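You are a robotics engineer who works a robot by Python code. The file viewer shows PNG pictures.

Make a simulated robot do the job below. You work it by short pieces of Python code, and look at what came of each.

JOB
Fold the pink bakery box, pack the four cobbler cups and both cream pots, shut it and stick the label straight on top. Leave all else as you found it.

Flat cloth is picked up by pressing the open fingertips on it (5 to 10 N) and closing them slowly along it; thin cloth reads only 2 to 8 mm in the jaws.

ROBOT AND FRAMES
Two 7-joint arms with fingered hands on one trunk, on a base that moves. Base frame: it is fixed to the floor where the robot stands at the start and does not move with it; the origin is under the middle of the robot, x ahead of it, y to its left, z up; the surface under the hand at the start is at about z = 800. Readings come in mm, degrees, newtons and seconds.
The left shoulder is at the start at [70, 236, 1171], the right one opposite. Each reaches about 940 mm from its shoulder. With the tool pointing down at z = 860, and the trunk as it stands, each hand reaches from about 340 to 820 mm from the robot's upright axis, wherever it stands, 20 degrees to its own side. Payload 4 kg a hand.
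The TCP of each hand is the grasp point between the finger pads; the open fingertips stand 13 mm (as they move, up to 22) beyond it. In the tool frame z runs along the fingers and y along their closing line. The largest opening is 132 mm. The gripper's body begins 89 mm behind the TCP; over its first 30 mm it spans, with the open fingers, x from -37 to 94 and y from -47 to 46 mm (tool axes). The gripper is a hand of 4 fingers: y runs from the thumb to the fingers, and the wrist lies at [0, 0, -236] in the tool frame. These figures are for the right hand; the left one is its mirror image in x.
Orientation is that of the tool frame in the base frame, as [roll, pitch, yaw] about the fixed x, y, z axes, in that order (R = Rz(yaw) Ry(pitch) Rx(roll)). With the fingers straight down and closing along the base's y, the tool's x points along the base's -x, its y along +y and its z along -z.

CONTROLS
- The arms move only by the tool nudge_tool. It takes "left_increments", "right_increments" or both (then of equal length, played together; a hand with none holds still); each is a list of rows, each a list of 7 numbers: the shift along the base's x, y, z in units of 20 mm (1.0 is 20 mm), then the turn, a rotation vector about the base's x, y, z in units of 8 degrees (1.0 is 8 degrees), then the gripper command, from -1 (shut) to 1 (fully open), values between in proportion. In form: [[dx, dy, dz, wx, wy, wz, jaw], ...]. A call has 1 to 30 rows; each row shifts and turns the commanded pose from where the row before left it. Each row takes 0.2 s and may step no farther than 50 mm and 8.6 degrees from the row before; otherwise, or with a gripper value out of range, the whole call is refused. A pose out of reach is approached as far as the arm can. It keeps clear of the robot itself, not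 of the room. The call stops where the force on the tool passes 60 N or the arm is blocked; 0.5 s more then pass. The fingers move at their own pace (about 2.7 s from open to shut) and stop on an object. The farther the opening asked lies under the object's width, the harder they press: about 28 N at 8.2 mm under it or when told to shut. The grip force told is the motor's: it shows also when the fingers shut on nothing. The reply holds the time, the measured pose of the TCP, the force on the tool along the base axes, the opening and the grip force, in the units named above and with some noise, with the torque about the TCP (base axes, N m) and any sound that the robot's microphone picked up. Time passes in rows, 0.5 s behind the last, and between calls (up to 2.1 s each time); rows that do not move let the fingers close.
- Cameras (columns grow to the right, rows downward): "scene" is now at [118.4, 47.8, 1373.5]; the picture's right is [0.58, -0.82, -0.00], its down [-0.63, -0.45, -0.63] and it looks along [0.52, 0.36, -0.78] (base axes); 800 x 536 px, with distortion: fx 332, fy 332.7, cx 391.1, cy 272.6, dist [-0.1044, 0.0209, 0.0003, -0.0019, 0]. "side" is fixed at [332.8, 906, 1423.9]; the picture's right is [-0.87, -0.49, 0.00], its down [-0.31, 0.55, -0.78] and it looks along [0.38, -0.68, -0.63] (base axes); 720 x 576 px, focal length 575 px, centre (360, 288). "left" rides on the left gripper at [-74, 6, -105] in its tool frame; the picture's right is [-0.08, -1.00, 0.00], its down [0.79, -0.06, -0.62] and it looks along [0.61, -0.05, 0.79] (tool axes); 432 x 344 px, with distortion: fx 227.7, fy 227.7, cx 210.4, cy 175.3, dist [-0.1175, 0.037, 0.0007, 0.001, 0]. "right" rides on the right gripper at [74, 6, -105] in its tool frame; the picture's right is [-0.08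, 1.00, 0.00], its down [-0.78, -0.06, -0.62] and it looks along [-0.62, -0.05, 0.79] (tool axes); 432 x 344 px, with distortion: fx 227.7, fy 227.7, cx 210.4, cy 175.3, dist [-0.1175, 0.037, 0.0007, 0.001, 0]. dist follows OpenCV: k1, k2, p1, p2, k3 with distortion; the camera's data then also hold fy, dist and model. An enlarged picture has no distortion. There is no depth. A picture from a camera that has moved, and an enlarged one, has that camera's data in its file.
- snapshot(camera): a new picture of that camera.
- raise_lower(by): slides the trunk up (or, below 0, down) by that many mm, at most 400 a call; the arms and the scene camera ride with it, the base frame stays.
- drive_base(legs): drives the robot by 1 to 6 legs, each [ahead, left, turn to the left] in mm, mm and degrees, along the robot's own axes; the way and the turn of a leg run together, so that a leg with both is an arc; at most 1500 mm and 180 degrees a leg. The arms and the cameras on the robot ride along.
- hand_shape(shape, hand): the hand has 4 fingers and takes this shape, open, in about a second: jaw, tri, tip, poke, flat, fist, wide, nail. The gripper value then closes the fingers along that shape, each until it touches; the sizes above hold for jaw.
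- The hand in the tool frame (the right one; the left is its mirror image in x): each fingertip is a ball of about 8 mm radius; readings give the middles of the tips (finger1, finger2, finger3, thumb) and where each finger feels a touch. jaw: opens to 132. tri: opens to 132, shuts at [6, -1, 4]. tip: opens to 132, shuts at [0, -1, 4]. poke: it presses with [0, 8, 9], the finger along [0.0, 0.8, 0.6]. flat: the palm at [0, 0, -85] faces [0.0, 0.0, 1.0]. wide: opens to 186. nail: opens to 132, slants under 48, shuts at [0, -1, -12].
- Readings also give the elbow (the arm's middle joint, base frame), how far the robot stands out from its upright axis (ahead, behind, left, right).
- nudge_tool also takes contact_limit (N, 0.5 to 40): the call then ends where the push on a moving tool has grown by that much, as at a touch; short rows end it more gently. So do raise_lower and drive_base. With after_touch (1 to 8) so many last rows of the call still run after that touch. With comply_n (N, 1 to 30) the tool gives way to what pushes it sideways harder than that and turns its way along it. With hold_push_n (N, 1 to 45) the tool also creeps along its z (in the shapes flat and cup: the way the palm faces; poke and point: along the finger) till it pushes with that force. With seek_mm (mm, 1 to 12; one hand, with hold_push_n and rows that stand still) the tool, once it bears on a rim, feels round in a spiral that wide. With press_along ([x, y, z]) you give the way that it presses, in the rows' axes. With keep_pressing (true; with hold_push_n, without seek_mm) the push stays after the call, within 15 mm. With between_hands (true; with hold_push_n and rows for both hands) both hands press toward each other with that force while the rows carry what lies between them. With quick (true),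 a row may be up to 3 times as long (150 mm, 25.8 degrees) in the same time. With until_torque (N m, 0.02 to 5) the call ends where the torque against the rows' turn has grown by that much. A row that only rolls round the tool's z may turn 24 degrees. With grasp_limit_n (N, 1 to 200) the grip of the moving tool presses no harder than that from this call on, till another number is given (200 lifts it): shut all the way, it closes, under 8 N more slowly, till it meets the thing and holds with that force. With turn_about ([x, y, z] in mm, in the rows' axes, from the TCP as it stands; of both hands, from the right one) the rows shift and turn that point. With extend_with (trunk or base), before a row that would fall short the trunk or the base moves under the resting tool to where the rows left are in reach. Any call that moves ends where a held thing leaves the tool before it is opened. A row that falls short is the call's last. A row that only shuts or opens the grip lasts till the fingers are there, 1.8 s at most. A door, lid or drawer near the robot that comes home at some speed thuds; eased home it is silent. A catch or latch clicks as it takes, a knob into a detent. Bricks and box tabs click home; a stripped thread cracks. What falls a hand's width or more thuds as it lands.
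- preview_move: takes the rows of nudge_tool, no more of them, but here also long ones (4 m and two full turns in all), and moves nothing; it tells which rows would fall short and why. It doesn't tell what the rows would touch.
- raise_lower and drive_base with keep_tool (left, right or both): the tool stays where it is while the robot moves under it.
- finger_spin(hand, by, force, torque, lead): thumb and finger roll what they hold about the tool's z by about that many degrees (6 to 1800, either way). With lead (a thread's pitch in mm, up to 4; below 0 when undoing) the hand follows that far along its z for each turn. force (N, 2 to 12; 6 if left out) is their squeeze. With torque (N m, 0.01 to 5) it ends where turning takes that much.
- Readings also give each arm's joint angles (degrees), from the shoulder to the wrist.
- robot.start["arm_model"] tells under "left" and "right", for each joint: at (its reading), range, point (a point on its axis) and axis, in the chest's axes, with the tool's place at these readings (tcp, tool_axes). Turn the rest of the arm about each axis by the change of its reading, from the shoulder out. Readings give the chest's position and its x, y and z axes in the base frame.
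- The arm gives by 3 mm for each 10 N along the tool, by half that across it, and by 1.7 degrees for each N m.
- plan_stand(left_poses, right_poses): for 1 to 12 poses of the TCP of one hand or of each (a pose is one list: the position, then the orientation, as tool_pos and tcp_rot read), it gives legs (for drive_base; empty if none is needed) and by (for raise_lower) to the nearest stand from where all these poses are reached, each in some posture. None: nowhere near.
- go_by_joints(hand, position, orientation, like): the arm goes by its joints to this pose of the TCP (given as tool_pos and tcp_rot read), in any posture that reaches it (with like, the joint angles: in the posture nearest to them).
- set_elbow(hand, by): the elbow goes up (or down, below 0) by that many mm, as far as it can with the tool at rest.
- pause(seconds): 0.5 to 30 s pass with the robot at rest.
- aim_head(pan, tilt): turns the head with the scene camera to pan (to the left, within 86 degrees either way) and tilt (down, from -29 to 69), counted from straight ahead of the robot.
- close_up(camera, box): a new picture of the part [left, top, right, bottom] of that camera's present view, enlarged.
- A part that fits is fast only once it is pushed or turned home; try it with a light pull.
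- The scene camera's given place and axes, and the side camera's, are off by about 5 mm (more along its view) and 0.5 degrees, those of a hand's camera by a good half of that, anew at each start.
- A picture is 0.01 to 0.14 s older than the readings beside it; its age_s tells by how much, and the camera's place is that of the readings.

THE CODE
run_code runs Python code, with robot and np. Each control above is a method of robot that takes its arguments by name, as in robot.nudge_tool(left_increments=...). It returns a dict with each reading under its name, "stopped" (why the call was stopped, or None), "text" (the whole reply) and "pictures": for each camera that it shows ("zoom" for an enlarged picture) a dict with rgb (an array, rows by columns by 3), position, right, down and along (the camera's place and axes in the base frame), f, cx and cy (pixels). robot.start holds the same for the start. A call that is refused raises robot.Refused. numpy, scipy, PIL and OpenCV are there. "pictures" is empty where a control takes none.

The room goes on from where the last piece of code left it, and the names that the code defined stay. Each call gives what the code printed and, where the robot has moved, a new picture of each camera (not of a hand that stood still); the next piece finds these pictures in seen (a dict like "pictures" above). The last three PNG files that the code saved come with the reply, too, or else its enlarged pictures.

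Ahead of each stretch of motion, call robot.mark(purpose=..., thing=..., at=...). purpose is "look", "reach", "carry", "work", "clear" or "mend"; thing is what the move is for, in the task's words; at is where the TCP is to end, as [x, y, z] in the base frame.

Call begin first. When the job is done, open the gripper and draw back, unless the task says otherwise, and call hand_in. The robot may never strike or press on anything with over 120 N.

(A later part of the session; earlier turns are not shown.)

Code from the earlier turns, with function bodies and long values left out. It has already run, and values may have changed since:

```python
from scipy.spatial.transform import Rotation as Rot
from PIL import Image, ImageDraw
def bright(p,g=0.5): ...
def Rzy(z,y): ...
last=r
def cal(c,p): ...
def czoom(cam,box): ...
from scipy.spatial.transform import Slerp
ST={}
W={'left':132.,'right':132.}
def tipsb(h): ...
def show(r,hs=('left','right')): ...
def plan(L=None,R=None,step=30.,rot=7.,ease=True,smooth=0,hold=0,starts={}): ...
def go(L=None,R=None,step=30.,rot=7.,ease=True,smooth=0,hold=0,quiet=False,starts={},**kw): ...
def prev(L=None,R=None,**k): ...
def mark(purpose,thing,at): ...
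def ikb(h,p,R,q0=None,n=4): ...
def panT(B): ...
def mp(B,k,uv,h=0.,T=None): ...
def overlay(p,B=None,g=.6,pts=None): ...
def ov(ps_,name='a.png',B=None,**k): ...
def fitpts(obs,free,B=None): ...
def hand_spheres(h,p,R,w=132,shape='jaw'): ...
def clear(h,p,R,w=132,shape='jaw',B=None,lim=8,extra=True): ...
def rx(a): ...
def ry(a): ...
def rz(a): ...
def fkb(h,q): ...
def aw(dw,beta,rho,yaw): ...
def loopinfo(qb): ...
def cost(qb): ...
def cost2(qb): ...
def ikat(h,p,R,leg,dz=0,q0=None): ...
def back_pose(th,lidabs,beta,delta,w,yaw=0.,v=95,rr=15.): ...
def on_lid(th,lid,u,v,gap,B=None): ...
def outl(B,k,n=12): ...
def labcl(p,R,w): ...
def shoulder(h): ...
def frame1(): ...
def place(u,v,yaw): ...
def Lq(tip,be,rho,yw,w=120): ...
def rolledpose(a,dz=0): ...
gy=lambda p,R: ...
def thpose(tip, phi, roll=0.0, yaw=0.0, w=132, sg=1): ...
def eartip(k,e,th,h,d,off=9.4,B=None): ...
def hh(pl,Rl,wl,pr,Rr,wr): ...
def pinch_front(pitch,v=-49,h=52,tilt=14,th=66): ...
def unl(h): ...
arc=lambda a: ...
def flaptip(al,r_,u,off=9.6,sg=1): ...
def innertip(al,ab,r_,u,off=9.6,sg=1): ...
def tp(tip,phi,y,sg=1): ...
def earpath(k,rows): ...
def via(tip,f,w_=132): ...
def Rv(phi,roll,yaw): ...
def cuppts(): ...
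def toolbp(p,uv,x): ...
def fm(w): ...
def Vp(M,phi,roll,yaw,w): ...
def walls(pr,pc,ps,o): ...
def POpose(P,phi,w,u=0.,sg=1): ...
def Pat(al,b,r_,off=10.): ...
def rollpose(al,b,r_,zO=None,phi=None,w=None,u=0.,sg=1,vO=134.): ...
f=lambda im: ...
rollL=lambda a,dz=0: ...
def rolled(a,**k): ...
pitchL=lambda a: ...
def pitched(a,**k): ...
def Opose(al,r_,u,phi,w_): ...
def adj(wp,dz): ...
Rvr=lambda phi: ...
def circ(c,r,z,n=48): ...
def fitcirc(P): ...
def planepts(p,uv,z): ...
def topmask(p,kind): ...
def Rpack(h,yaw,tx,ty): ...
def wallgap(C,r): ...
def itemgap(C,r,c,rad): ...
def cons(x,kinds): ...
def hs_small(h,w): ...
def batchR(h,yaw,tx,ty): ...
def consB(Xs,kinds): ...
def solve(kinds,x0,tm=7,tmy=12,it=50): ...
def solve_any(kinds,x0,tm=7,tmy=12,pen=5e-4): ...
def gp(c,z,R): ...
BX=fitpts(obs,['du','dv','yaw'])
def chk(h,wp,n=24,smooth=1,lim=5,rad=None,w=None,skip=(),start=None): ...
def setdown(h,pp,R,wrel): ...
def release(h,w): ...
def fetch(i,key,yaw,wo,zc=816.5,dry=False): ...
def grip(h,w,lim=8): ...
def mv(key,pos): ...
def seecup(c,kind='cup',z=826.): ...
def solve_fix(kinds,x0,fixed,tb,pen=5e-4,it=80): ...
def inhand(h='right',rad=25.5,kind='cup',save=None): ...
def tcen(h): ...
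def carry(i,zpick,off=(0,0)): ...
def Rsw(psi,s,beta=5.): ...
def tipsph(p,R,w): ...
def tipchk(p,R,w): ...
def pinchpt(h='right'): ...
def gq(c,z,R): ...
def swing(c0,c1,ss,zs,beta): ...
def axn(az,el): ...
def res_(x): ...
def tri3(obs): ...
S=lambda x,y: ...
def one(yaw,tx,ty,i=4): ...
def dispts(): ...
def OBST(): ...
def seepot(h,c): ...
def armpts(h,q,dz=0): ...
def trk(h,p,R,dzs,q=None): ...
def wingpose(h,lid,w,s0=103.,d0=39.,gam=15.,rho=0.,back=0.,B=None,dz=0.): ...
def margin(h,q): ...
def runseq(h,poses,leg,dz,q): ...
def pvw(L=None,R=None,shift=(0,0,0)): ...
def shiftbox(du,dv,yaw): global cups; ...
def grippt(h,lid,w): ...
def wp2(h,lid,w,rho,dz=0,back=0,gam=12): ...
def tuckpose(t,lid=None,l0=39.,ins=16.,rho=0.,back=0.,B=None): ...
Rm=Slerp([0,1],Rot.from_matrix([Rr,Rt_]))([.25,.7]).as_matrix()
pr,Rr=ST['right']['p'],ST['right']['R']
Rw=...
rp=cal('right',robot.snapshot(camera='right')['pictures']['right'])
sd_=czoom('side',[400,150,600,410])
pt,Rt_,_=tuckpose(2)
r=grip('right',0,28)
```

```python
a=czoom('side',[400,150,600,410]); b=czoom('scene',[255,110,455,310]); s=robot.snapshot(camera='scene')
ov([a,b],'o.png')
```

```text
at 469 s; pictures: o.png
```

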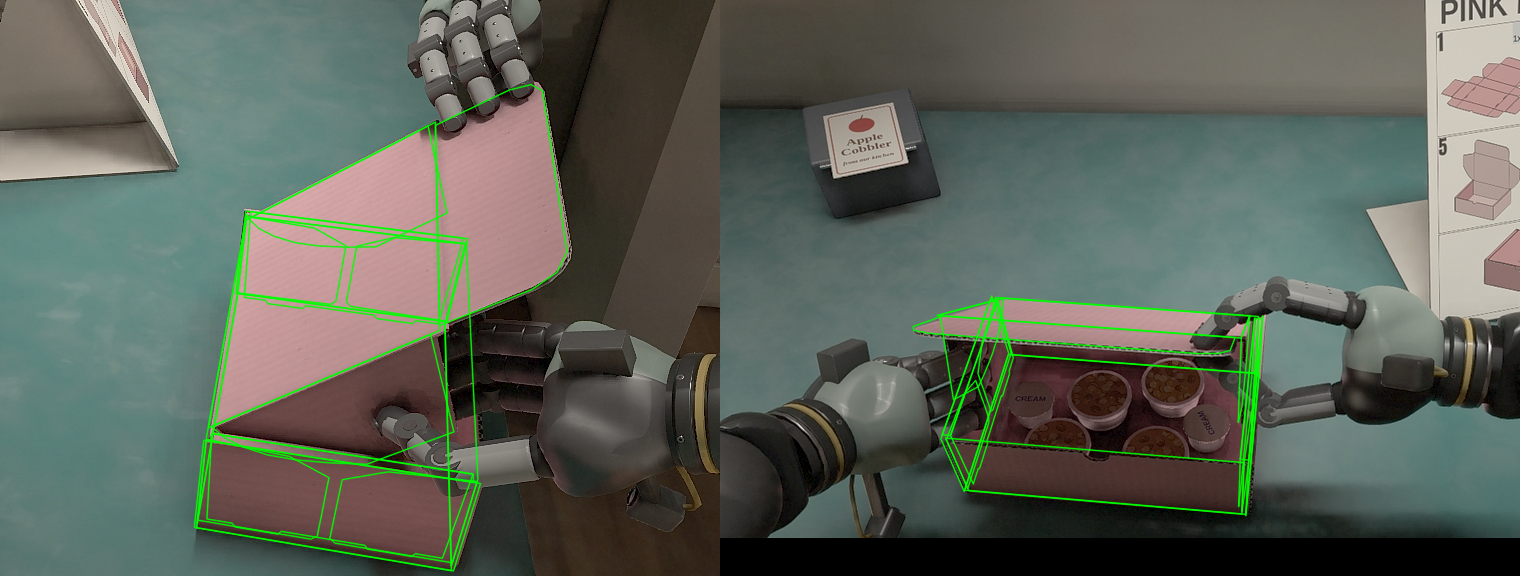

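```python
np.set_printoptions(precision=2,suppress=True)
print(ST['left']['R']); print(ST['right']['R'])
print(last['text'])
C,r_,nm=hand_spheres('left',np.zeros(3),np.eye(3),56)
for c,r,n in zip(C,r_,nm): print(n,c.round(0),round(float(r),1))
```

```text
[[ 0.47 -0.24  0.85]
 [ 0.05 -0.96 -0.29]
 [ 0.88  0.18 -0.44]]
[[-0.78  0.62  0.  ]
 [ 0.    0.    1.  ]
 [ 0.62  0.78 -0.01]]
clock: 469.3
left_tool_pos: [421.6, 343.6, 915.0]
left_tcp_rot: [158.0, -61.7, 22.4]
left_wrist_force: [-0.8, 1.1, 1.9]
left_mean force: [-0.69, 0.61, 2.05]
left_torque: [0.12, 0.02, 0.02]
left_gripper_width: 0.8
left_gripper_force: 27.9
left_shape: jaw
left_fingertips: [[-23.1, 4.0, 6.0], [0.5, 5.9, 3.8], [22.8, 6.2, 4.5], [0.3, -9.3, 2.2]]
left_touch: [[-23.2, -1.5, 3.6], [-0.5, 0.4, 2.6], [22.4, 0.2, 3.0], [0.5, -3.7, 4.4]]
left_joint angles: [80.6, 77.1, -123.5, 127.7, 18.9, -30.4, -5.3]
left_elbow: [-49.5, 528.3, 1199.3]
right_tool_pos: [440.4, 136.8, 1002.7]
right_tcp_rot: [90.4, -38.3, -163.5]
right_wrist_force: [0.0, 0.9, 0.7]
right_mean force: [-0.24, 0.2, 0.12]
right_torque: [0.04, 0.02, -0.11]
right_gripper_width: 1.5
right_gripper_force: 27.6
right_shape: jaw
right_fingertips: [[22.4, 5.8, 4.1], [0.9, 5.7, 3.7], [-23.0, 5.3, 5.2], [0.2, -8.8, 1.9]]
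right_touch: [[22.8, 1.4, 4.1], [0.3, -0.5, 3.3], [-22.4, 0.1, 4.7], [0.2, -2.2, 1.3]]
right_joint angles: [75.8, 44.8, -110.0, 101.2, 17.2, 33.2, 109.4]
right_elbow: [416.0, -403.8, 1158.0]
right joints allow a turn about the tool's z of: [70.0, -290.0]
trunk travel left (down, up): [-713.0, 227.0]
robot x, y, heading: [-36.0, -64.4, 17.6]
stands out: [586.0, 288.0, 645.0, 538.0]
chest position: [-33.0, -64.2, 1229.7]
chest axes: [[0.9524, 0.3047, -0.0028], [-0.3047, 0.9524, -0.0008], [0.0024, 0.0016, 1.0]]
head pan, tilt: [4.9, 54.0]
f-23p [-23.  38. -78.] 11.0
f-23p [-23.  44. -67.] 11.0
f-23p [-23.  50. -57.] 11.0
f-23p [-23.  57. -46.] 11.0
f-23t [-23.  52. -39.] 10.2
f-23t [-23.  48. -31.] 10.0
f-23t [-23.  44. -24.] 9.8
f-23t [-23.  40. -17.] 9.5
f-23d [-23.  39. -11.] 9.1
f-23d [-23.  38.  -6.] 8.8
f-23d [-23.  37.  -0.] 8.4
f-23d [-23.  36.   5.] 8.0
f+23p [ 23.  38. -78.] 11.0
f+23p [ 23.  44. -67.] 11.0
f+23p [ 23.  50. -57.] 11.0
f+23p [ 23.  57. -46.] 11.0
f+23t [ 23.  52. -39.] 10.2
f+23t [ 23.  48. -31.] 10.0
f+23t [ 23.  44. -24.] 9.8
f+23t [ 23.  40. -17.] 9.5
f+23d [ 23.  39. -11.] 9.1
f+23d [23. 38. -6.] 8.8
f+23d [23. 37. -0.] 8.4
f+23d [23. 36.  5.] 8.0
f+0p [  0.  38. -78.] 11.0
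f+0p [  0.  44. -67.] 11.0
f+0p [  0.  50. -57.] 11.0
f+0p [  0.  57. -46.] 11.0
f+0t [  0.  52. -39.] 10.2
f+0t [  0.  48. -31.] 10.0
f+0t [  0.  44. -24.] 9.8
f+0t [  0.  40. -17.] 9.5
f+0d [  0.  39. -11.] 9.1
f+0d [ 0. 38. -6.] 8.8
f+0d [ 0. 37. -0.] 8.4
f+0d [ 0. 36.  5.] 8.0
thp [  0. -39. -78.] 12.5
thp [  0. -45. -68.] 12.5
thp [  0. -52. -57.] 12.5
thp [  0. -58. -47.] 12.5
tht [  0. -54. -40.] 11.8
tht [  0. -50. -32.] 11.5
tht [  0. -46. -25.] 11.2
tht [  0. -42. -18.] 11.0
thd [  0. -41. -12.] 10.6
thd [  0. -40.  -7.] 10.2
thd [  0. -39.  -1.] 9.9
thd [  0. -38.   4.] 9.5
palm [ -13.  -21. -112.] 26.0
palm [ -13.   21. -112.] 26.0
palm [  13.  -21. -112.] 26.0
palm [  13.   21. -112.] 26.0
palm [ -13.  -21. -135.] 26.0
palm [ -13.   21. -135.] 26.0
palm [  13.  -21. -135.] 26.0
palm [  13.   21. -135.] 26.0
palm [  44.    0. -125.] 14.0
palm [  44.    0. -145.] 14.0
wrist [   0.    0. -175.] 36.0
wrist [   0.    0. -205.] 38.0
wrist [   0.    0. -236.] 47.0
cam [ -80.    6. -112.] 16.0
cam [ -58.    6. -122.] 8.0
at 469 s; pictures: none, as the robot has not moved
```

```python
np.set_printoptions(precision=1,suppress=True)
pL,RL=unl('left'); zL=RL[:,2]; yL=RL[:,1]
W['left']=28.
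p1=pL-64*zL+np.array([0,-8,0]); print(pL,p1)
def Rpush(pitch,yaw=0.):
    # fingers toward robot (y~-u); pitch 90 = straight down, lower = tool z leaning toward +u
    a=np.radians(pitch); z=np.array([np.cos(a),0,-np.sin(a)]); y=np.array([-np.sin(a),0,-np.cos(a)])
    return rz(yaw)@Rzy(z,y)
for pt in (78,66):
    R=Rpush(pt); tip={78:np.array([-81.5,-35,960]),66:np.array([-77,-35,904])}[pt]
    p=tip-R@np.array([0,36,5.]); print(pt,p,'thumb',p+R@[0,-38,4],ikb('left',p,R,ST['left']['q']))
chk('left',[(p1,RL,28),((-130,190,1000),RL,40)],n=16,lim=6)
W['left']=0.
```

```text
[-27.5 109.9 914.6] [-81.8 120.8 942.7]
78 [-47.3 -35.  972.4] thumb [ -9.3 -35.  976.4] (np.float64(0.0010489921692774346), array([ 119. ,   24. , -119.3,  109.6,  -63.9,    7.5,   -7.6]))
66 [-46.1 -35.  923.2] thumb [ -9.8 -35.  935. ] (np.float64(0.007564972303521399), array([ 109.5,   26.4, -116.9,  117.2,  -65.1,  -16.5,   -2.8]))
at 469 s; pictures: none, as the robot has not moved
```

```python
pL,RL=unl('left'); zL=RL[:,2]
Rmid=Slerp([0,1],Rot.from_matrix(np.array([RL,Rpush(78)])))(.15).as_matrix()
p1=pL-64*zL+np.array([0,-8,0]); p2=np.array([-122,178,1000.])
W['left']=28.; wp=[(p1,RL,28,18),(p2,Rmid,36)]
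chk('left',wp,n=16,lim=6); prev(L=wp,smooth=1); W['left']=0.
```

```text
every row is in reach
left fingertips at the last pose, as now bent (base frame): [[304.0, 377.0, 976.0], [316.0, 375.0, 996.0], [329.0, 374.0, 1014.0], [316.0, 390.0, 996.0]]
at 469 s; pictures: scene, side
```

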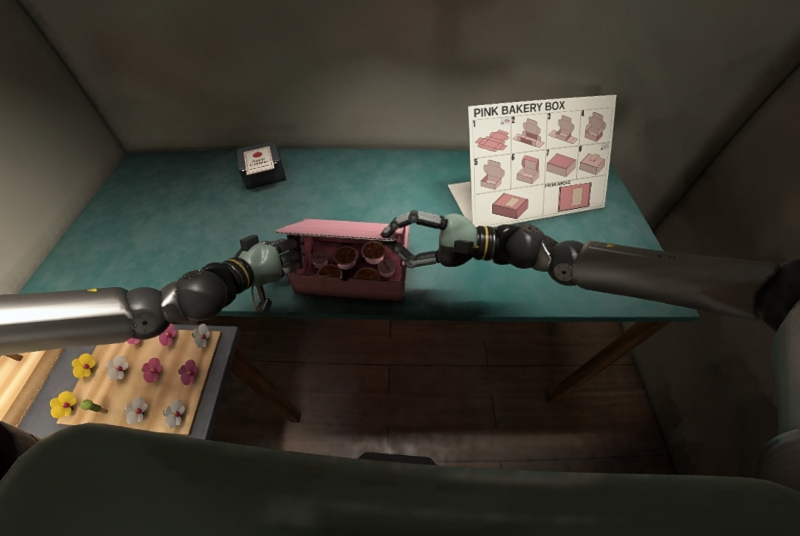

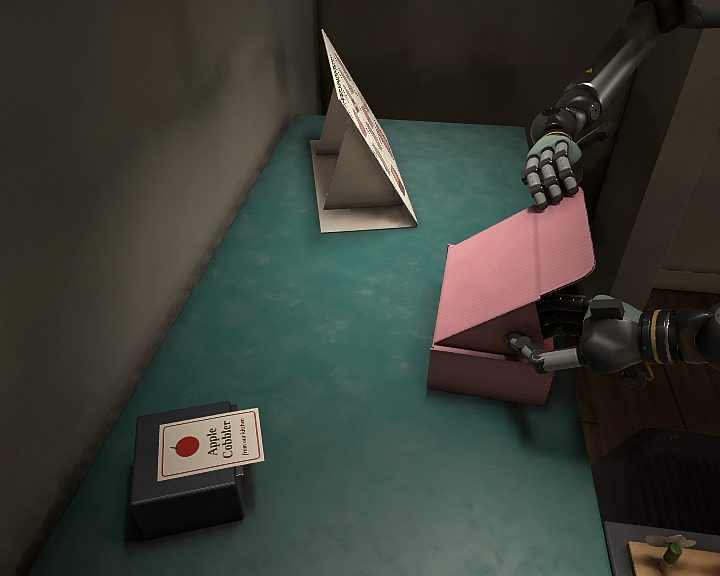

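```python
mark('clear','left lid wing of the box',p2)
release('left',28)
r=go(L=wp,smooth=1)
show(r,['right'])
a=czoom('side',[400,150,600,410]); b=czoom('scene',[255,110,455,310]); ov([a,b],'o.png')
```

```text
left: p[-118.6  177.3  997.2] z[ 76. -34. -55.] y[-39. -92.   3.] F[ 0.  -0.3  0.6] T[-29.   9. -20.] w34.1 gf0.1 q[  88.  107. -105.  141.  -20.  -13.   -5.]
    tips [[-137.4, 156.1, 976.4], [-125.3, 151.8, 995.5], [-112.3, 147.6, 1014.0], [-105.1, 200.6, 994.4]]
  t 473.7 stopped: None ['right_touch: [[22.7, 0.6, 3.7], [0.0, 0.8, 3.9], [-23.0, 0.1, 4.7], [-0.1, -2.9, 2.0]]', "left joints allow a turn about the tool's z of: [160.0, -170.0]"]
right: p[ -69.4  -93.9 1002.3] z[  0. 100.  -0.] y[62.  0. 78.] F[-1.7  0.4  1.9] T[  2. -63. -30.] w1.5 gf27.8 q[  75.   44. -110.  100.   18.   34.  109.]
    tips [[-83.3, -89.7, 1020.7], [-66.5, -90.2, 1007.3], [-48.0, -88.8, 992.2], [-75.0, -92.0, 995.5]]
  t 473.7 stopped: None ['right_touch: [[22.7, 0.6, 3.7], [0.0, 0.8, 3.9], [-23.0, 0.1, 4.7], [-0.1, -2.9, 2.0]]', "left joints allow a turn about the tool's z of: [160.0, -170.0]"]
at 474 s; pictures: scene, left, side, o.png
```

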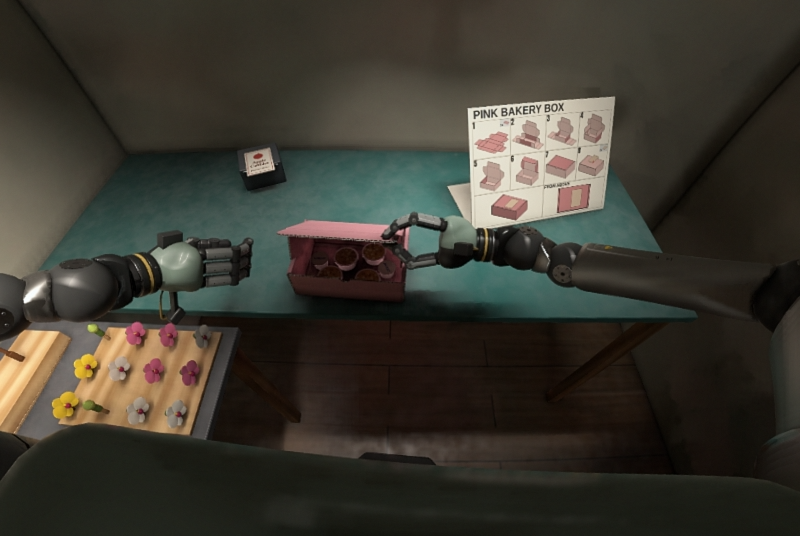

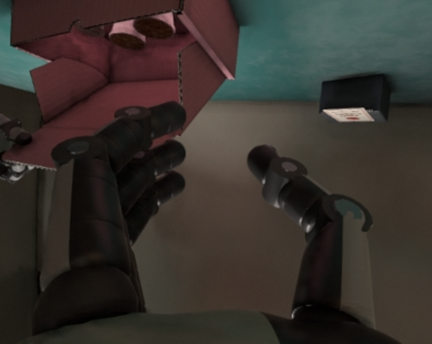

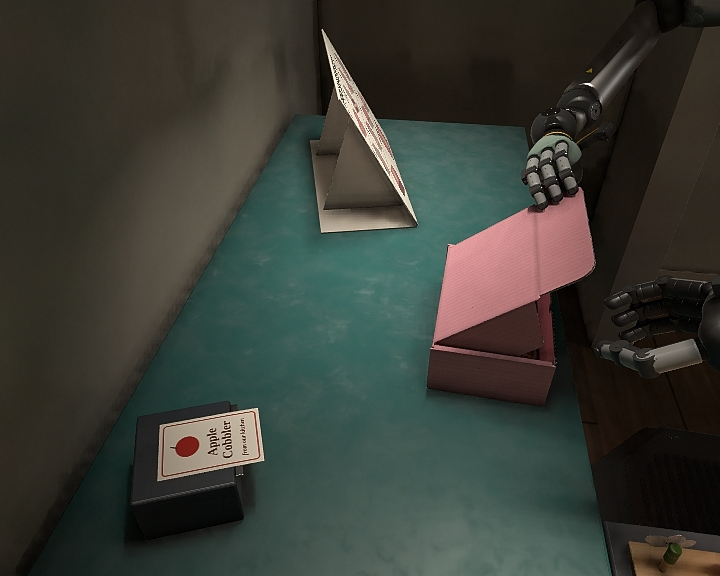

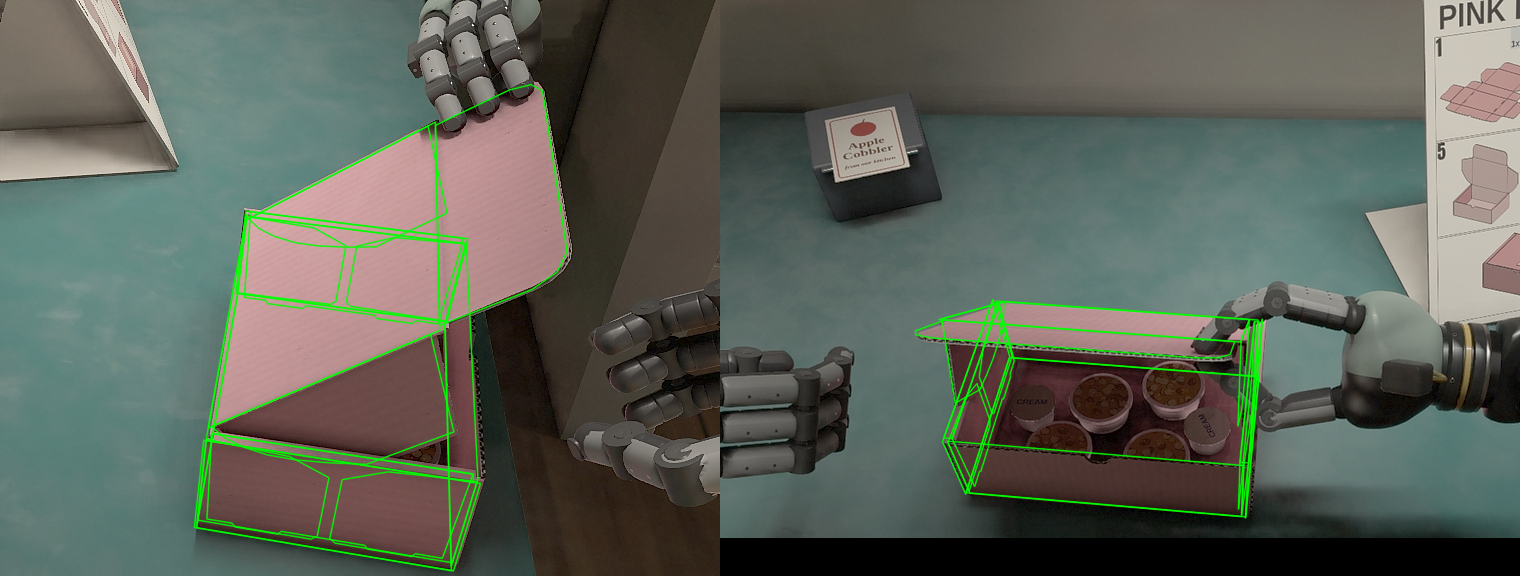

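```python
def rhof(t): return 12*np.clip((t-20)/55,0,1)
p0,R0,_=tuckpose(2,ins=18); print(p0,ST['right']['p'],np.degrees(Rot.from_matrix(R0@ST['right']['R'].T).as_rotvec()))
for t in (2,20,40,55,65,72,76,80):
    p,R,Bm=tuckpose(t,ins=18,rho=rhof(t)); print(t,p,(R[:,2]*100).round(),[c for c in clear('right',p,R,2,B=Bm,lim=8) if not c.startswith('tuck')],ikb('right',p,R,ST['right']['q'],1)[1].round())
wpR=[tuckpose(t,ins=18,rho=rhof(t))[:2]+(None,) for t in np.linspace(2,45,8)[1:]]
Ra=Slerp([0,1],Rot.from_matrix(np.array([ST['left']['R'],Rpush(78)])))
wpL=[((-105,130,1050),Ra(.4).as_matrix(),48),((-66,20,1050),Ra(.85).as_matrix(),56)]
chk('left',wpL,n=12,lim=12)
prev(L=wpL,R=wpR,smooth=1)
print(hh(np.array(wpL[-1][0],float),wpL[-1][1],56,*wpR[-1][:2],2))
```

```text
[ -68.7  -93.8 1002.9] [ -69.4  -93.9 1002.3] [ 0.2 -0.3  0.2]
2 [ -68.7  -93.8 1002.9] [  0. 100.   0.] [] [ 48.  43. -68.  99. -19.  34.  91.]
20 [-75.  -93.8 992.5] [  0. 100.   0.] [] [ 58.  45. -86. 100.  -3.  35.  79.]
40 [-78.  -93.7 979.6] [ -0. 100.  -8.] [] [ 59.  46. -86. 101.  -8.  32.  58.]
55 [-77.2 -93.5 969.7] [  3.  99. -13.] [] [  71.   46. -104.  103.    5.   28.   49.]
65 [-75.3 -93.4 963.3] [  7.  99. -15.] ['wR:tht 8o'] [ 59.  47. -87. 104.  -8.  24.  33.]
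72 [-73.4 -93.4 959.1] [ 10.  98. -17.] ['wR:tht 4o'] [  73.   46. -108.  105.    8.   21.   33.]
76 [-72.  -93.3 956.8] [ 12.  98. -17.] ['wR:tht 2o'] [ 65.  47. -97. 105.   0.  20.  25.]
80 [-70.5 -93.3 954.5] [ 13.  98. -16.] ['wR:tht -1o'] [  71.   46. -106.  105.    8.   20.   24.]
(9, [-83.0, 67.0, 1050.0], ['tuck:f+0d 11o'])
(10, [-76.0, 48.0, 1050.0], ['tuck:f+0d 8o'])
(11, [-70.0, 32.0, 1050.0], ['tuck:f-23d 5o'])
(12, [-66.0, 20.0, 1050.0], ['tuck:f-23d 3o'])
every row is in reach
left fingertips at the last pose, as now bent (base frame): [[380.0, 254.0, 1037.0], [389.0, 233.0, 1040.0], [399.0, 213.0, 1043.0], [435.0, 257.0, 1054.0]]
right fingertips at the last pose, as now bent (base frame): [[409.0, 130.0, 981.0], [431.0, 137.0, 983.0], [453.0, 145.0, 984.0], [433.0, 134.0, 969.0]]
('f+23d', 'f+23d', 81)
at 474 s; pictures: scene, side
```

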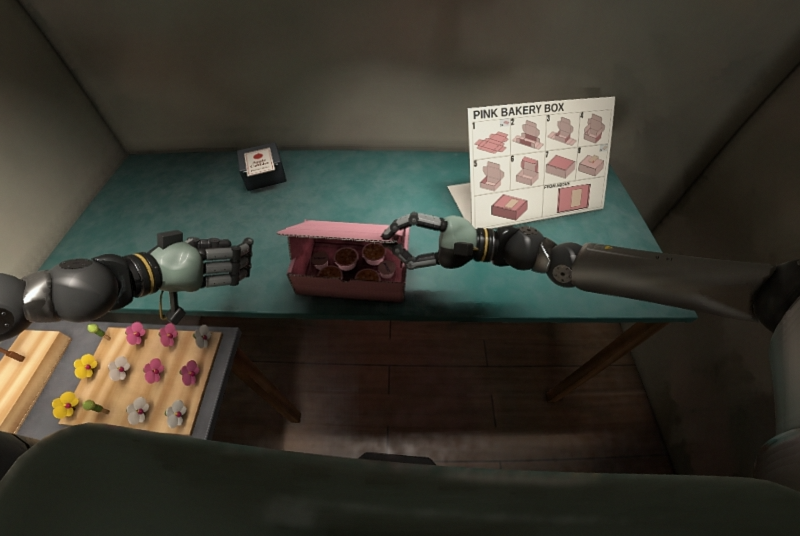

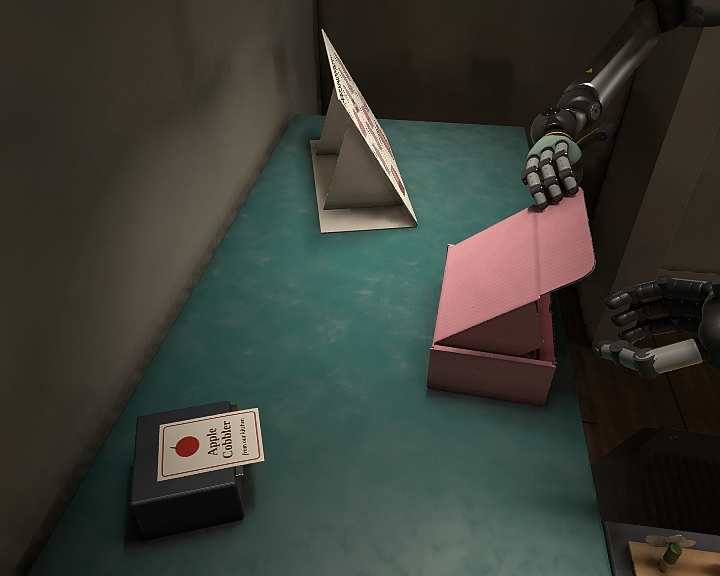

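```python
mark('work','tuck flap of the lid',wpR[-1][0])
wpL=[((-105,130,1045),Ra(.4).as_matrix(),48),((-62,10,1035),Ra(.85).as_matrix(),56)]
r=go(L=wpL,R=wpR,smooth=1,rot=5.5,step=22,hold=2,starts={'right':(ST['right']['p'],ST['right']['R'])})
BX['tuck']=45
a=czoom('side',[400,150,600,410]); b=czoom('scene',[255,110,455,310]); ov([a,b],'o.png')
print(r['right_mean force'])
```

```text
left: p[ -62.    10.6 1036.4] z[ 27. -11. -96.] y[-95. -17. -25.] F[ 0.3 -1.   1.3] T[ -3. -10. -20.] w54.6 gf0.0 q[ 116.   42. -102.  119.  -75.    5.   -4.]
    tips [[-96.8, 27.2, 1019.1], [-94.0, 4.4, 1023.5], [-91.1, -18.6, 1025.2], [-25.1, 17.2, 1041.9]]
right: p[-77.6 -94.9 977.3] z[  1. 100.  -9.] y[-8.  9. 99.] F[-1.3 -0.1 -0.1] T[123. 339. 140.] w1.5 gf27.9 q[  82.   43. -121.  102.   21.   29.   68.]
    tips [[-101.2, -89.1, 983.9], [-78.9, -90.7, 982.6], [-54.7, -90.9, 981.0], [-77.1, -93.8, 968.4]]
  t 477.8 stopped: None ['left_mean force: [0.1, 0.19, -0.23]', 'right_mean force: [-0.74, -0.22, 0.05]', 'right_touch: [[23.7, 4.4, 4.8], [2.0, -0.5, 5.1], [-22.1, -3.7, 4.4], [-1.2, -2.9, 1.5]]', "left joints allow a turn about the tool's z of: [170.0, -170.0]", "right joints allow a turn about the tool's z of: [120.0, -250.0]"]
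[-0.74, -0.22, 0.05]
at 478 s; pictures: scene, right, left, side, o.png
```

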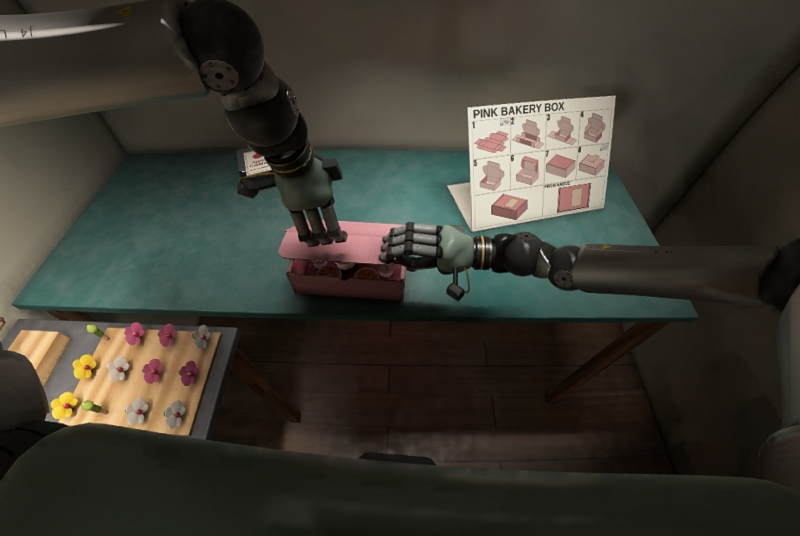

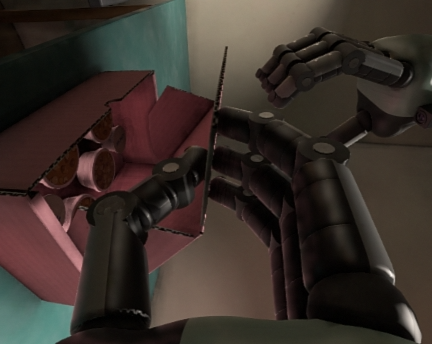

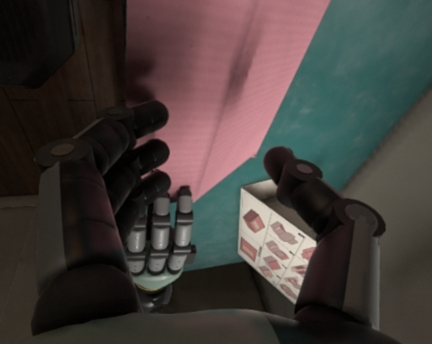

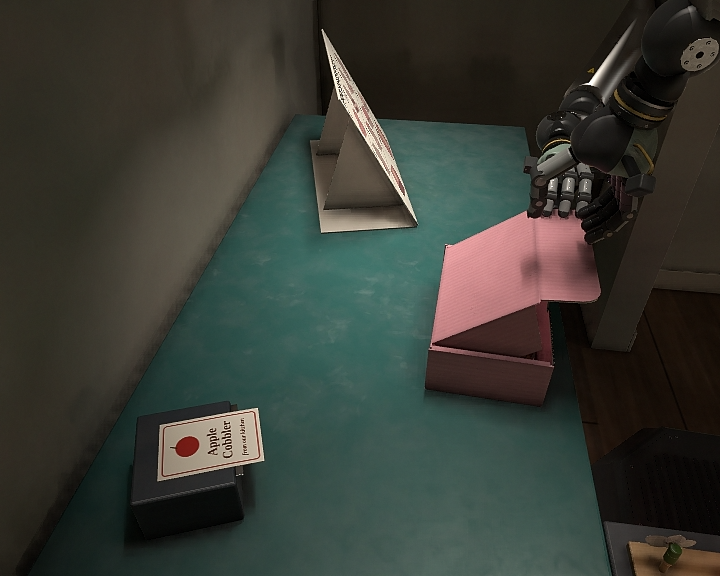

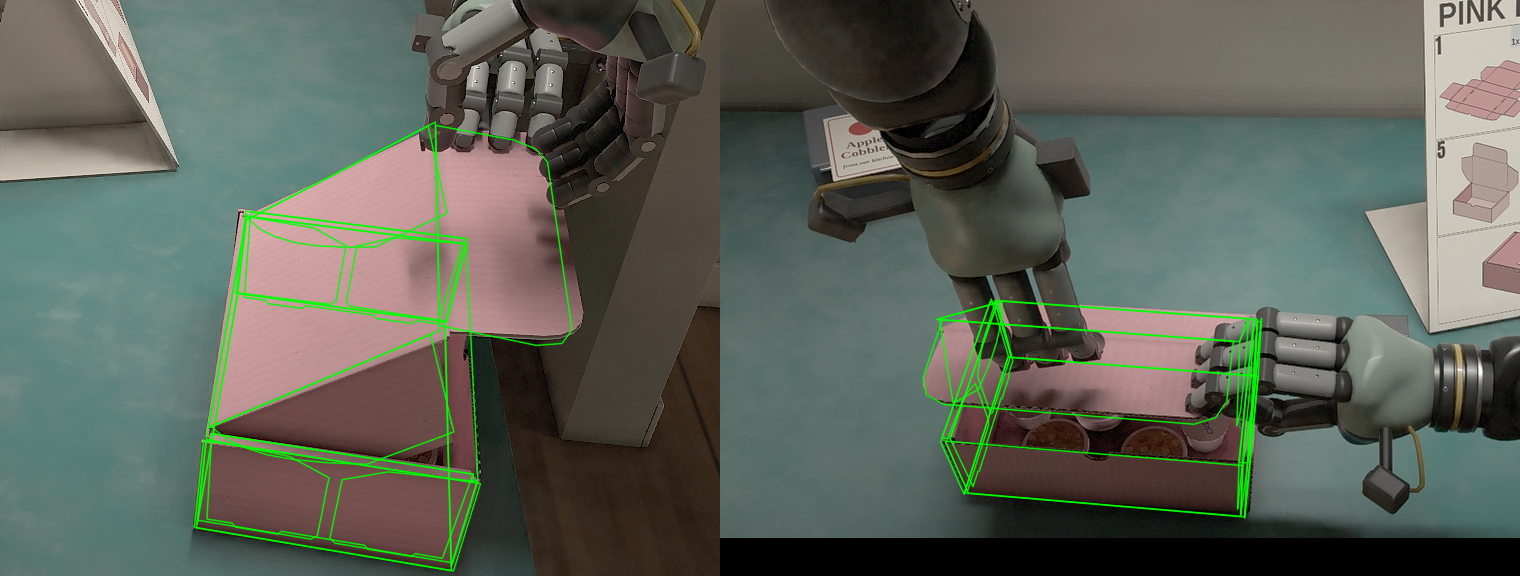

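```python
a=czoom('side',[415,215,615,415]); Image.fromarray(bright(a,.7)).save('a.png')
rr=cal('right',robot.snapshot(camera='right')['pictures']['right']); c=czoom('right',[0,30,300,320]); Image.fromarray(bright(c,.55)).save('c.png')
print(a['rgb'].shape,c['rgb'].shape)
print(last['text'])
```

```text
(576, 720, 3) (343, 432, 3)
clock: 477.8
left_tool_pos: [417.5, 238.4, 1036.4]
left_tcp_rot: [-165.5, -8.9, -65.2]
left_wrist_force: [0.6, -0.9, 1.3]
left_mean force: [0.1, 0.19, -0.23]
left_torque: [0.0, -0.01, -0.02]
left_gripper_width: 54.6
left_gripper_force: 0.0
left_shape: jaw
left_fingertips: [[-23.7, 34.6, 5.3], [-0.3, 34.8, 4.4], [22.8, 35.6, 6.2], [-0.5, -37.7, 3.9]]
left_joint angles: [115.6, 42.5, -102.2, 119.3, -75.0, 5.2, -4.0]
left_elbow: [135.2, 460.0, 1346.8]
right_tool_pos: [433.0, 132.9, 977.3]
right_tcp_rot: [95.1, 4.4, -163.2]
right_wrist_force: [-1.2, -0.5, -0.1]
right_mean force: [-0.74, -0.22, 0.05]
right_torque: [0.02, 0.36, 0.14]
right_gripper_width: 1.5
right_gripper_force: 27.9
right_shape: jaw
right_fingertips: [[23.0, 8.9, 5.0], [0.9, 5.7, 3.7], [-23.1, 2.3, 3.8], [0.2, -8.8, 1.9]]
right_touch: [[23.7, 4.4, 4.8], [2.0, -0.5, 5.1], [-22.1, -3.7, 4.4], [-1.2, -2.9, 1.5]]
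right_joint angles: [82.3, 42.6, -121.1, 102.2, 21.3, 29.3, 67.6]
right_elbow: [425.7, -389.8, 1183.0]
left joints allow a turn about the tool's z of: [170.0, -170.0]
right joints allow a turn about the tool's z of: [120.0, -250.0]
trunk travel left (down, up): [-713.0, 227.0]
robot x, y, heading: [-35.9, -64.4, 17.6]
stands out: [583.0, 288.0, 520.0, 534.0]
chest position: [-32.0, -64.1, 1235.2]
chest axes: [[0.9525, 0.3046, -0.0036], [-0.3046, 0.9525, 0.0001], [0.0035, 0.001, 1.0]]
head pan, tilt: [4.9, 54.0]
at 478 s; pictures: a.png, c.png
```

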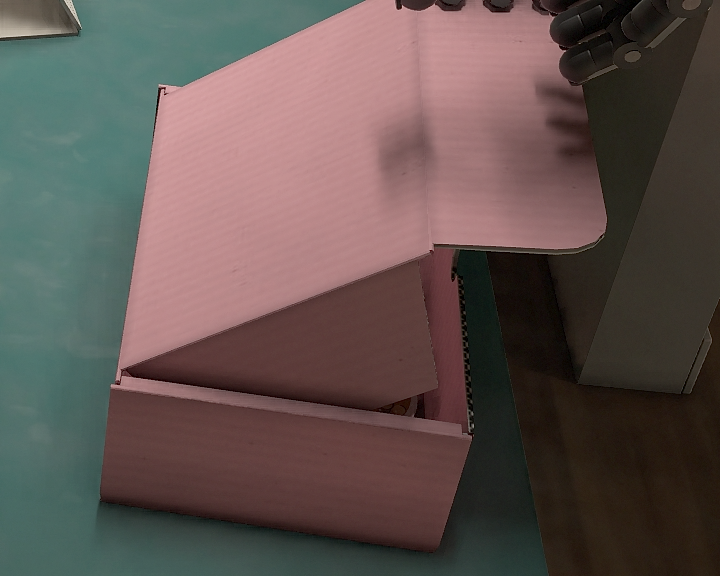

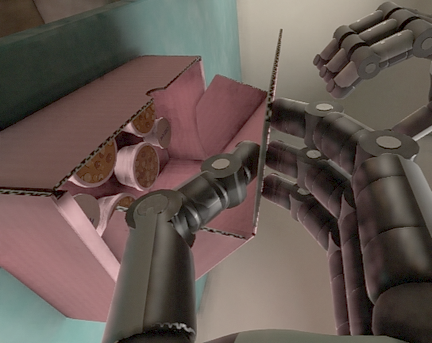

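```python
obs=[(a,(100,499),'oL',(80.3,123,-1.35)),(a,(437,551),'oL',(-80.3,123,-1.35)),(a,(111,384),'oL',(80.3,201.3,-1.35)),(a,(471,438),'oL',(-80.3,201.3,-1.35)),(a,(160,86),'back',(157,-119.5,-1.35)),
(a,(433,251),'lid',(311,111.6,-1.35)),(a,(438,388),'wL',(281,180.7,-1.35)),(a,(557,251),'tuck',(363,107.3,0)),(a,(606,221),'tuck',(383.5,87,-1.35))]
B1=fitpts(obs,['du','dv','yaw','lid','tuck','wL','pitch','roll'])
B1=fitpts(obs,['du','dv','yaw','lid','tuck','wL'])
ov([a,c],'o.png',B=B1)
print([x for x in clear('right',ST['right']['p'],ST['right']['R'],2,B=B1,lim=12)])
T=panT(B1); print((tipsb('right')-T['tuck'][1])@T['tuck'][0])
```

```text
{'du': 2.5, 'dv': -3.1, 'yaw': 0.9, 'lid': 53.1, 'tuck': 30.4, 'wL': 87.8, 'pitch': -0.2, 'roll': -0.4} res [0.7 0.5 1.  0.3 0.5 2.6 0.7 1.  0.3]
{'du': 2.3, 'dv': -2.2, 'yaw': 0.8, 'lid': 53.4, 'tuck': 30.2, 'wL': 88.1} res [0.5 0.2 0.6 0.5 1.4 2.5 0.9 1.  0.4]
['tuck:thd -3i']
[[372.2 -85.3  -6.8]
 [350.  -87.2  -7.9]
 [325.8 -87.8  -9.1]
 [346.7 -90.3   6. ]]
at 478 s; pictures: o.png
```

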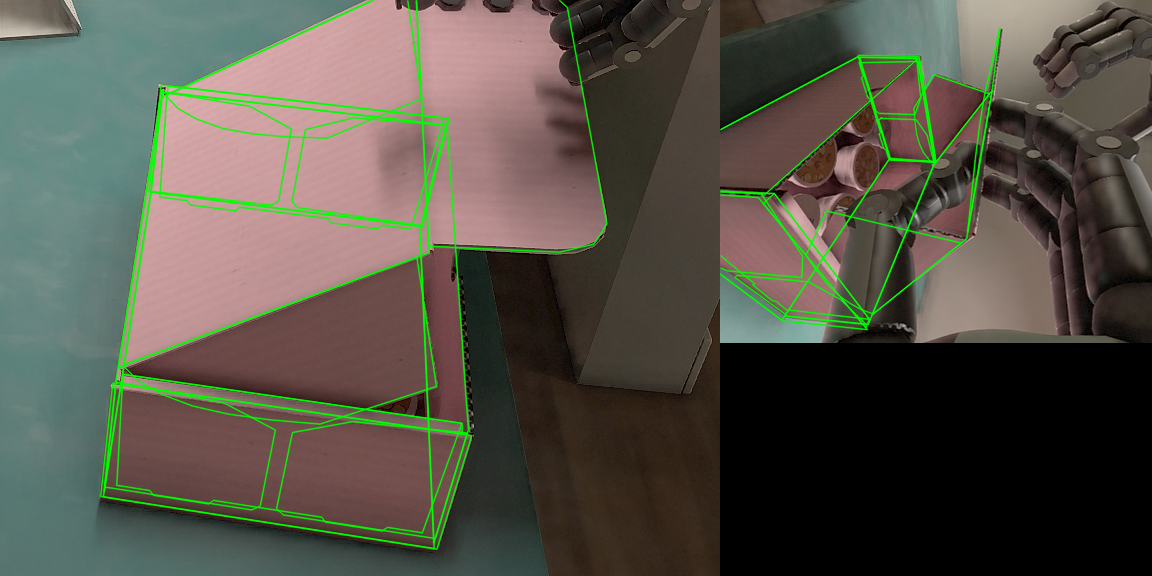

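```python
b=czoom('scene',[275,225,425,325]); Image.fromarray(bright(b,.55)).save('b.png'); ov([b],'o.png',B=B1)
for w in (56,75,90):
    C,r_,nm=hand_spheres('left',np.zeros(3),np.eye(3),w); print(w,[ (n,c[1:].round(0).tolist()) for c,n in zip(C,nm) if n in('f+0d','thd')])
```

```text
56 [('f+0d', [39.0, -11.0]), ('f+0d', [38.0, -6.0]), ('f+0d', [37.0, -0.0]), ('f+0d', [36.0, 5.0]), ('thd', [-41.0, -12.0]), ('thd', [-40.0, -7.0]), ('thd', [-39.0, -1.0]), ('thd', [-38.0, 4.0])]
75 [('f+0d', [47.0, -11.0]), ('f+0d', [46.0, -6.0]), ('f+0d', [46.0, -0.0]), ('f+0d', [46.0, 5.0]), ('thd', [-49.0, -12.0]), ('thd', [-48.0, -7.0]), ('thd', [-48.0, -1.0]), ('thd', [-48.0, 4.0])]
90 [('f+0d', [53.0, -11.0]), ('f+0d', [53.0, -6.0]), ('f+0d', [53.0, -0.0]), ('f+0d', [53.0, 5.0]), ('thd', [-55.0, -12.0]), ('thd', [-55.0, -7.0]), ('thd', [-55.0, -1.0]), ('thd', [-55.0, 4.0])]
at 478 s; pictures: b.png, o.png
```

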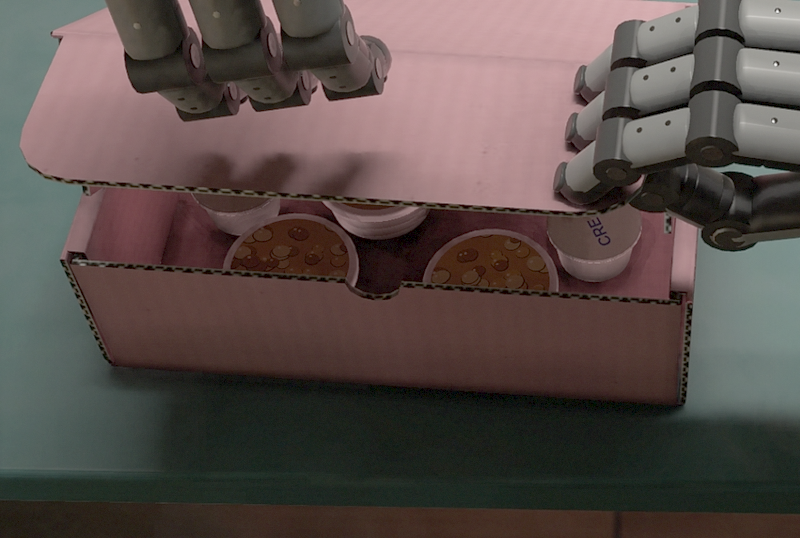

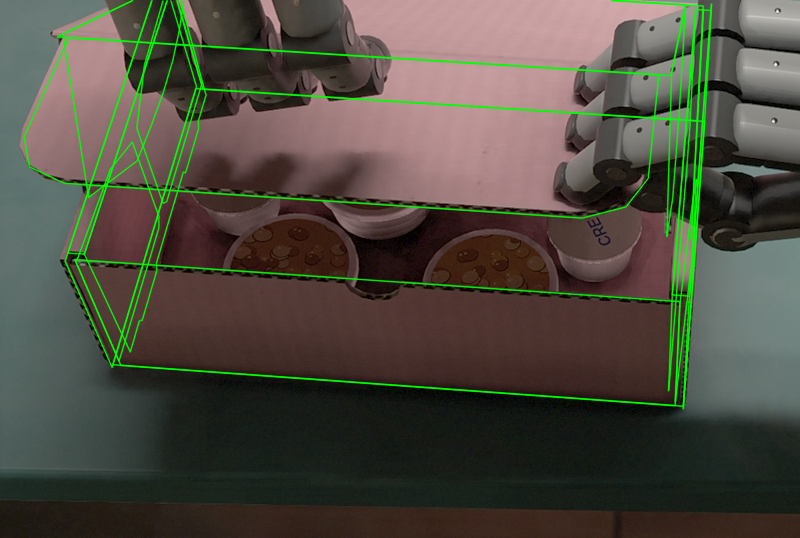

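```python
BX.update(lid=53.4,tuck=30.3,wL=88,wR=88); shiftbox(2.0,-1.6,.6)
Rt0,tt0=panT(BX)['tuck']; pr0=Rt0.T@(ST['right']['p']-tt0); Rr0=Rt0.T@ST['right']['R']; print(pr0)
def tp2(t,lid,drho=0.,dlag=0.):
    Bm=dict(BX,tuck=t,lid=lid); Rt,tt=panT(Bm)['tuck']; c=np.array([0,-1.7,4.5])
    P=Rt@(pr0+Rr0@c)+tt; R=ry(-dlag)@Rt@Rr0@rx(drho); return P-R@c,R,Bm
for t,lid in ((30.3,53.4),(50,53),(60,52.5),(66,52),(70,52),(74,52)):
    k=(t-30.3)/40; p,R,Bm=tp2(t,lid,8*k,2*k); print(t,p,(R[:,1]*100).round(),[c for c in clear('right',p,R,2,B=Bm,lim=10) if not c.startswith('tuck')])
def lpose(t,lid,a,l,w=75.,v=-25.,gap=0.):
    Bm=dict(BX,tuck=t,lid=lid); c=mp(Bm,'tuck',(311+l,v),-(9.35+gap)); R=Rpush(a)
    return c-R@np.array([0,w/2+8,5.]),R,Bm
for t,lid,a,l in ((68,52,90,54),(80,54,86,53),(92,57,81,52),(100,59.5,78,51),(104,61.5,76,50.5),(103,65,74,50)):
    p,R,Bm=lpose(t,lid,a,l); print(t,lid,p,'tip',mp(Bm,'tuck',(383.5,0),-1.35),clear('left',p,R,75,B=Bm,lim=14,extra=False),ikb('left',p,R,ST['left']['q'],1)[1].round())
pl,Rl,_=lpose(68,52,90,54); p,R,_=tp2(68,52,8,2); print(hh(pl,Rl,75,p,R,2))
```

```text
[347.5 -92.4  -2.9]
30.3 [-80.6 -92.4 977.3] [-8.  9. 99.] []
50 [-80.3 -92.3 966.1] [-41.  16.  90.] []
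60 [-78.3 -92.2 961.4] [-56.  19.  81.] ['wR:tht 7o']
66 [-76.3 -92.1 959.2] [-63.  21.  74.] ['wR:tht 4o']
70 [-75.3 -92.1 956.9] [-68.  23.  69.] ['wR:tht 2o']
74 [-74.1 -92.1 954.7] [-73.  24.  64.] ['wR:tht 1o']
68 52 [-48.3 -25.  959.5] tip [-105.8    0.   938.3] ['lid:thd 1o', 'tuck:f-23d 0o'] [ 117.   21. -122.   98.  -64.   21.  -15.]
80 54 [-45.2 -25.  947.2] tip [-98.7   0.  919.7] ['lid:thd -1o', 'tuck:f-23d -0o'] [ 115.   22. -121.  101.  -64.   14.  -13.]
92 57 [-40.8 -25.  934.8] tip [-88.7   0.  901. ] ['lid:thd -0o', 'tuck:f-23d -0o'] [ 113.   24. -120.  105.  -64.    6.  -12.]
100 59.5 [-36.8 -25.  926.6] tip [-80.3   0.  889.3] ['lid:thd 1o', 'tuck:f-23d -0o'] [ 111.   25. -119.  106.  -64.    1.  -11.]
104 61.5 [-35.1 -25.  921.4] tip [-75.8   0.  882.2] ['lid:thd 1o', 'tuck:f-23d -0o'] [ 110.   25. -118.  107.  -64.   -2.  -10.]
103 65 [-37.8 -25.  914.1] tip [-77.   0. 873.] ['front:f-23d 9o', 'lid:thd 0o', 'tuck:f-23d -0o'] [ 109.   26. -118.  109.  -64.   -6.   -9.]
('f+23d', 'f+23d', 22)
at 478 s; pictures: none, as the robot has not moved
```

```python
ts=np.linspace(30.3,68,8)[1:]
wpR=[tp2(t,53.4-1.4*(t-30.3)/38,8*(t-30.3)/38,2*(t-30.3)/38)[:2]+(None,) for t in ts]
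pl,Rl,Bm=lpose(66,52,86,54,w=80,gap=20); wpL=[(pl,Rl,80)]
for s in np.linspace(0,1,6):
    t=30.3+38*s; Bs=dict(BX,tuck=t-4*s,lid=53.4-1.4*s); p=ST['left']['p']*(1-s)+pl*s; R=Slerp([0,1],Rot.from_matrix(np.array([ST['left']['R'],Rl])))(s).as_matrix()
    print(round(s,1),clear('left',p,R,55+25*s,B=Bs,lim=25,extra=False),hh(p,R,55+25*s,*tp2(t,53,8*s,2*s)[:2],2))
pvw(L=wpL,R=wpR)
```

```text
0.0 [] ('f+23d', 'f+0d', 66)
0.2 [] ('f+23d', 'f+0d', 57)
0.4 [] ('f+23d', 'f+0d', 49)
0.6 ['tuck:f-23d 23o'] ('f+23d', 'f+0d', 41)
0.8 ['tuck:f-23d 20o'] ('f+23d', 'f+0d', 35)
1.0 ['lid:thd 18o', 'tuck:f-23d 18o'] ('f+23d', 'f+0d', 29)
Traceback (most recent call last):
  File "code254", line 7, in <module>
    pvw(L=wpL,R=wpR)
    ~~~^^^^^^^^^^^^^
  File "code229", line 6, in pvw
    r=robot.preview_move(**out); print('\n'.join(l for l in r['text'].split('\n') if 'fingertips' not in l)); return r
Refused: give rows for one hand, or as many for the one as for the other
at 478 s; pictures: none, as the robot has not moved
```

```python
out,fin=plan(L=wpL,R=wpR,rot=5.5,step=22); t_=robot.preview_move(**out)['text']; print(t_.split('\n')[0])
if t_.startswith('every row'):
    mark('work','tuck flap of the lid',wpR[-1][0])
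    r=go(L=wpL,R=wpR,rot=5.5,step=22,hold=2)
    BX.update(tuck=66,lid=52.5)
    a=czoom('side',[415,215,615,415]); c=czoom('right',[0,30,300,320]); b=czoom('scene',[275,225,425,325])
    Image.fromarray(bright(a,.7)).save('a.png'); ov([a,c],'o.png')
```

```text
every row is in reach
left: p[-55.7 -26.7 982.3] z[   7.    0. -100.] y[-100.   -0.   -7.] F[-0.1 -0.5 -0.1] T[ 23. -28.  20.] w78.7 gf0.1 q[ 116.   25. -114.  104.  -72.   15.  -13.]
    tips [[-103.0, -3.8, 974.1], [-103.0, -26.0, 973.4], [-103.3, -49.9, 973.1], [-6.9, -26.3, 981.9]]
right: p[-77.6 -91.6 958.5] z[ 17.  97. -16.] y[-66.  23.  71.] F[-0.2 -1.4  0.4] T[179. 237.  50.] w1.2 gf28.3 q[  83.   44. -124.  108.   21.   16.   27.]
    tips [[-99.5, -84.4, 948.4], [-81.4, -86.7, 961.4], [-61.8, -86.8, 976.0], [-70.8, -91.2, 951.2]]
  t 480.7 stopped: None ['left_mean force: [0.09, -0.05, 0.11]', 'right_mean force: [0.02, -0.69, 0.03]', 'right_touch: [[23.7, 3.4, 6.4], [0.8, 0.9, 5.2], [-22.0, -3.1, 6.0], [-1.1, -3.8, 1.1]]', "left joints allow a turn about the tool's z of: [170.0, -180.0]", "right joints allow a turn about the tool's z of: [160.0, -200.0]"]
at 481 s; pictures: scene, right, left, side, a.png, o.png
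```

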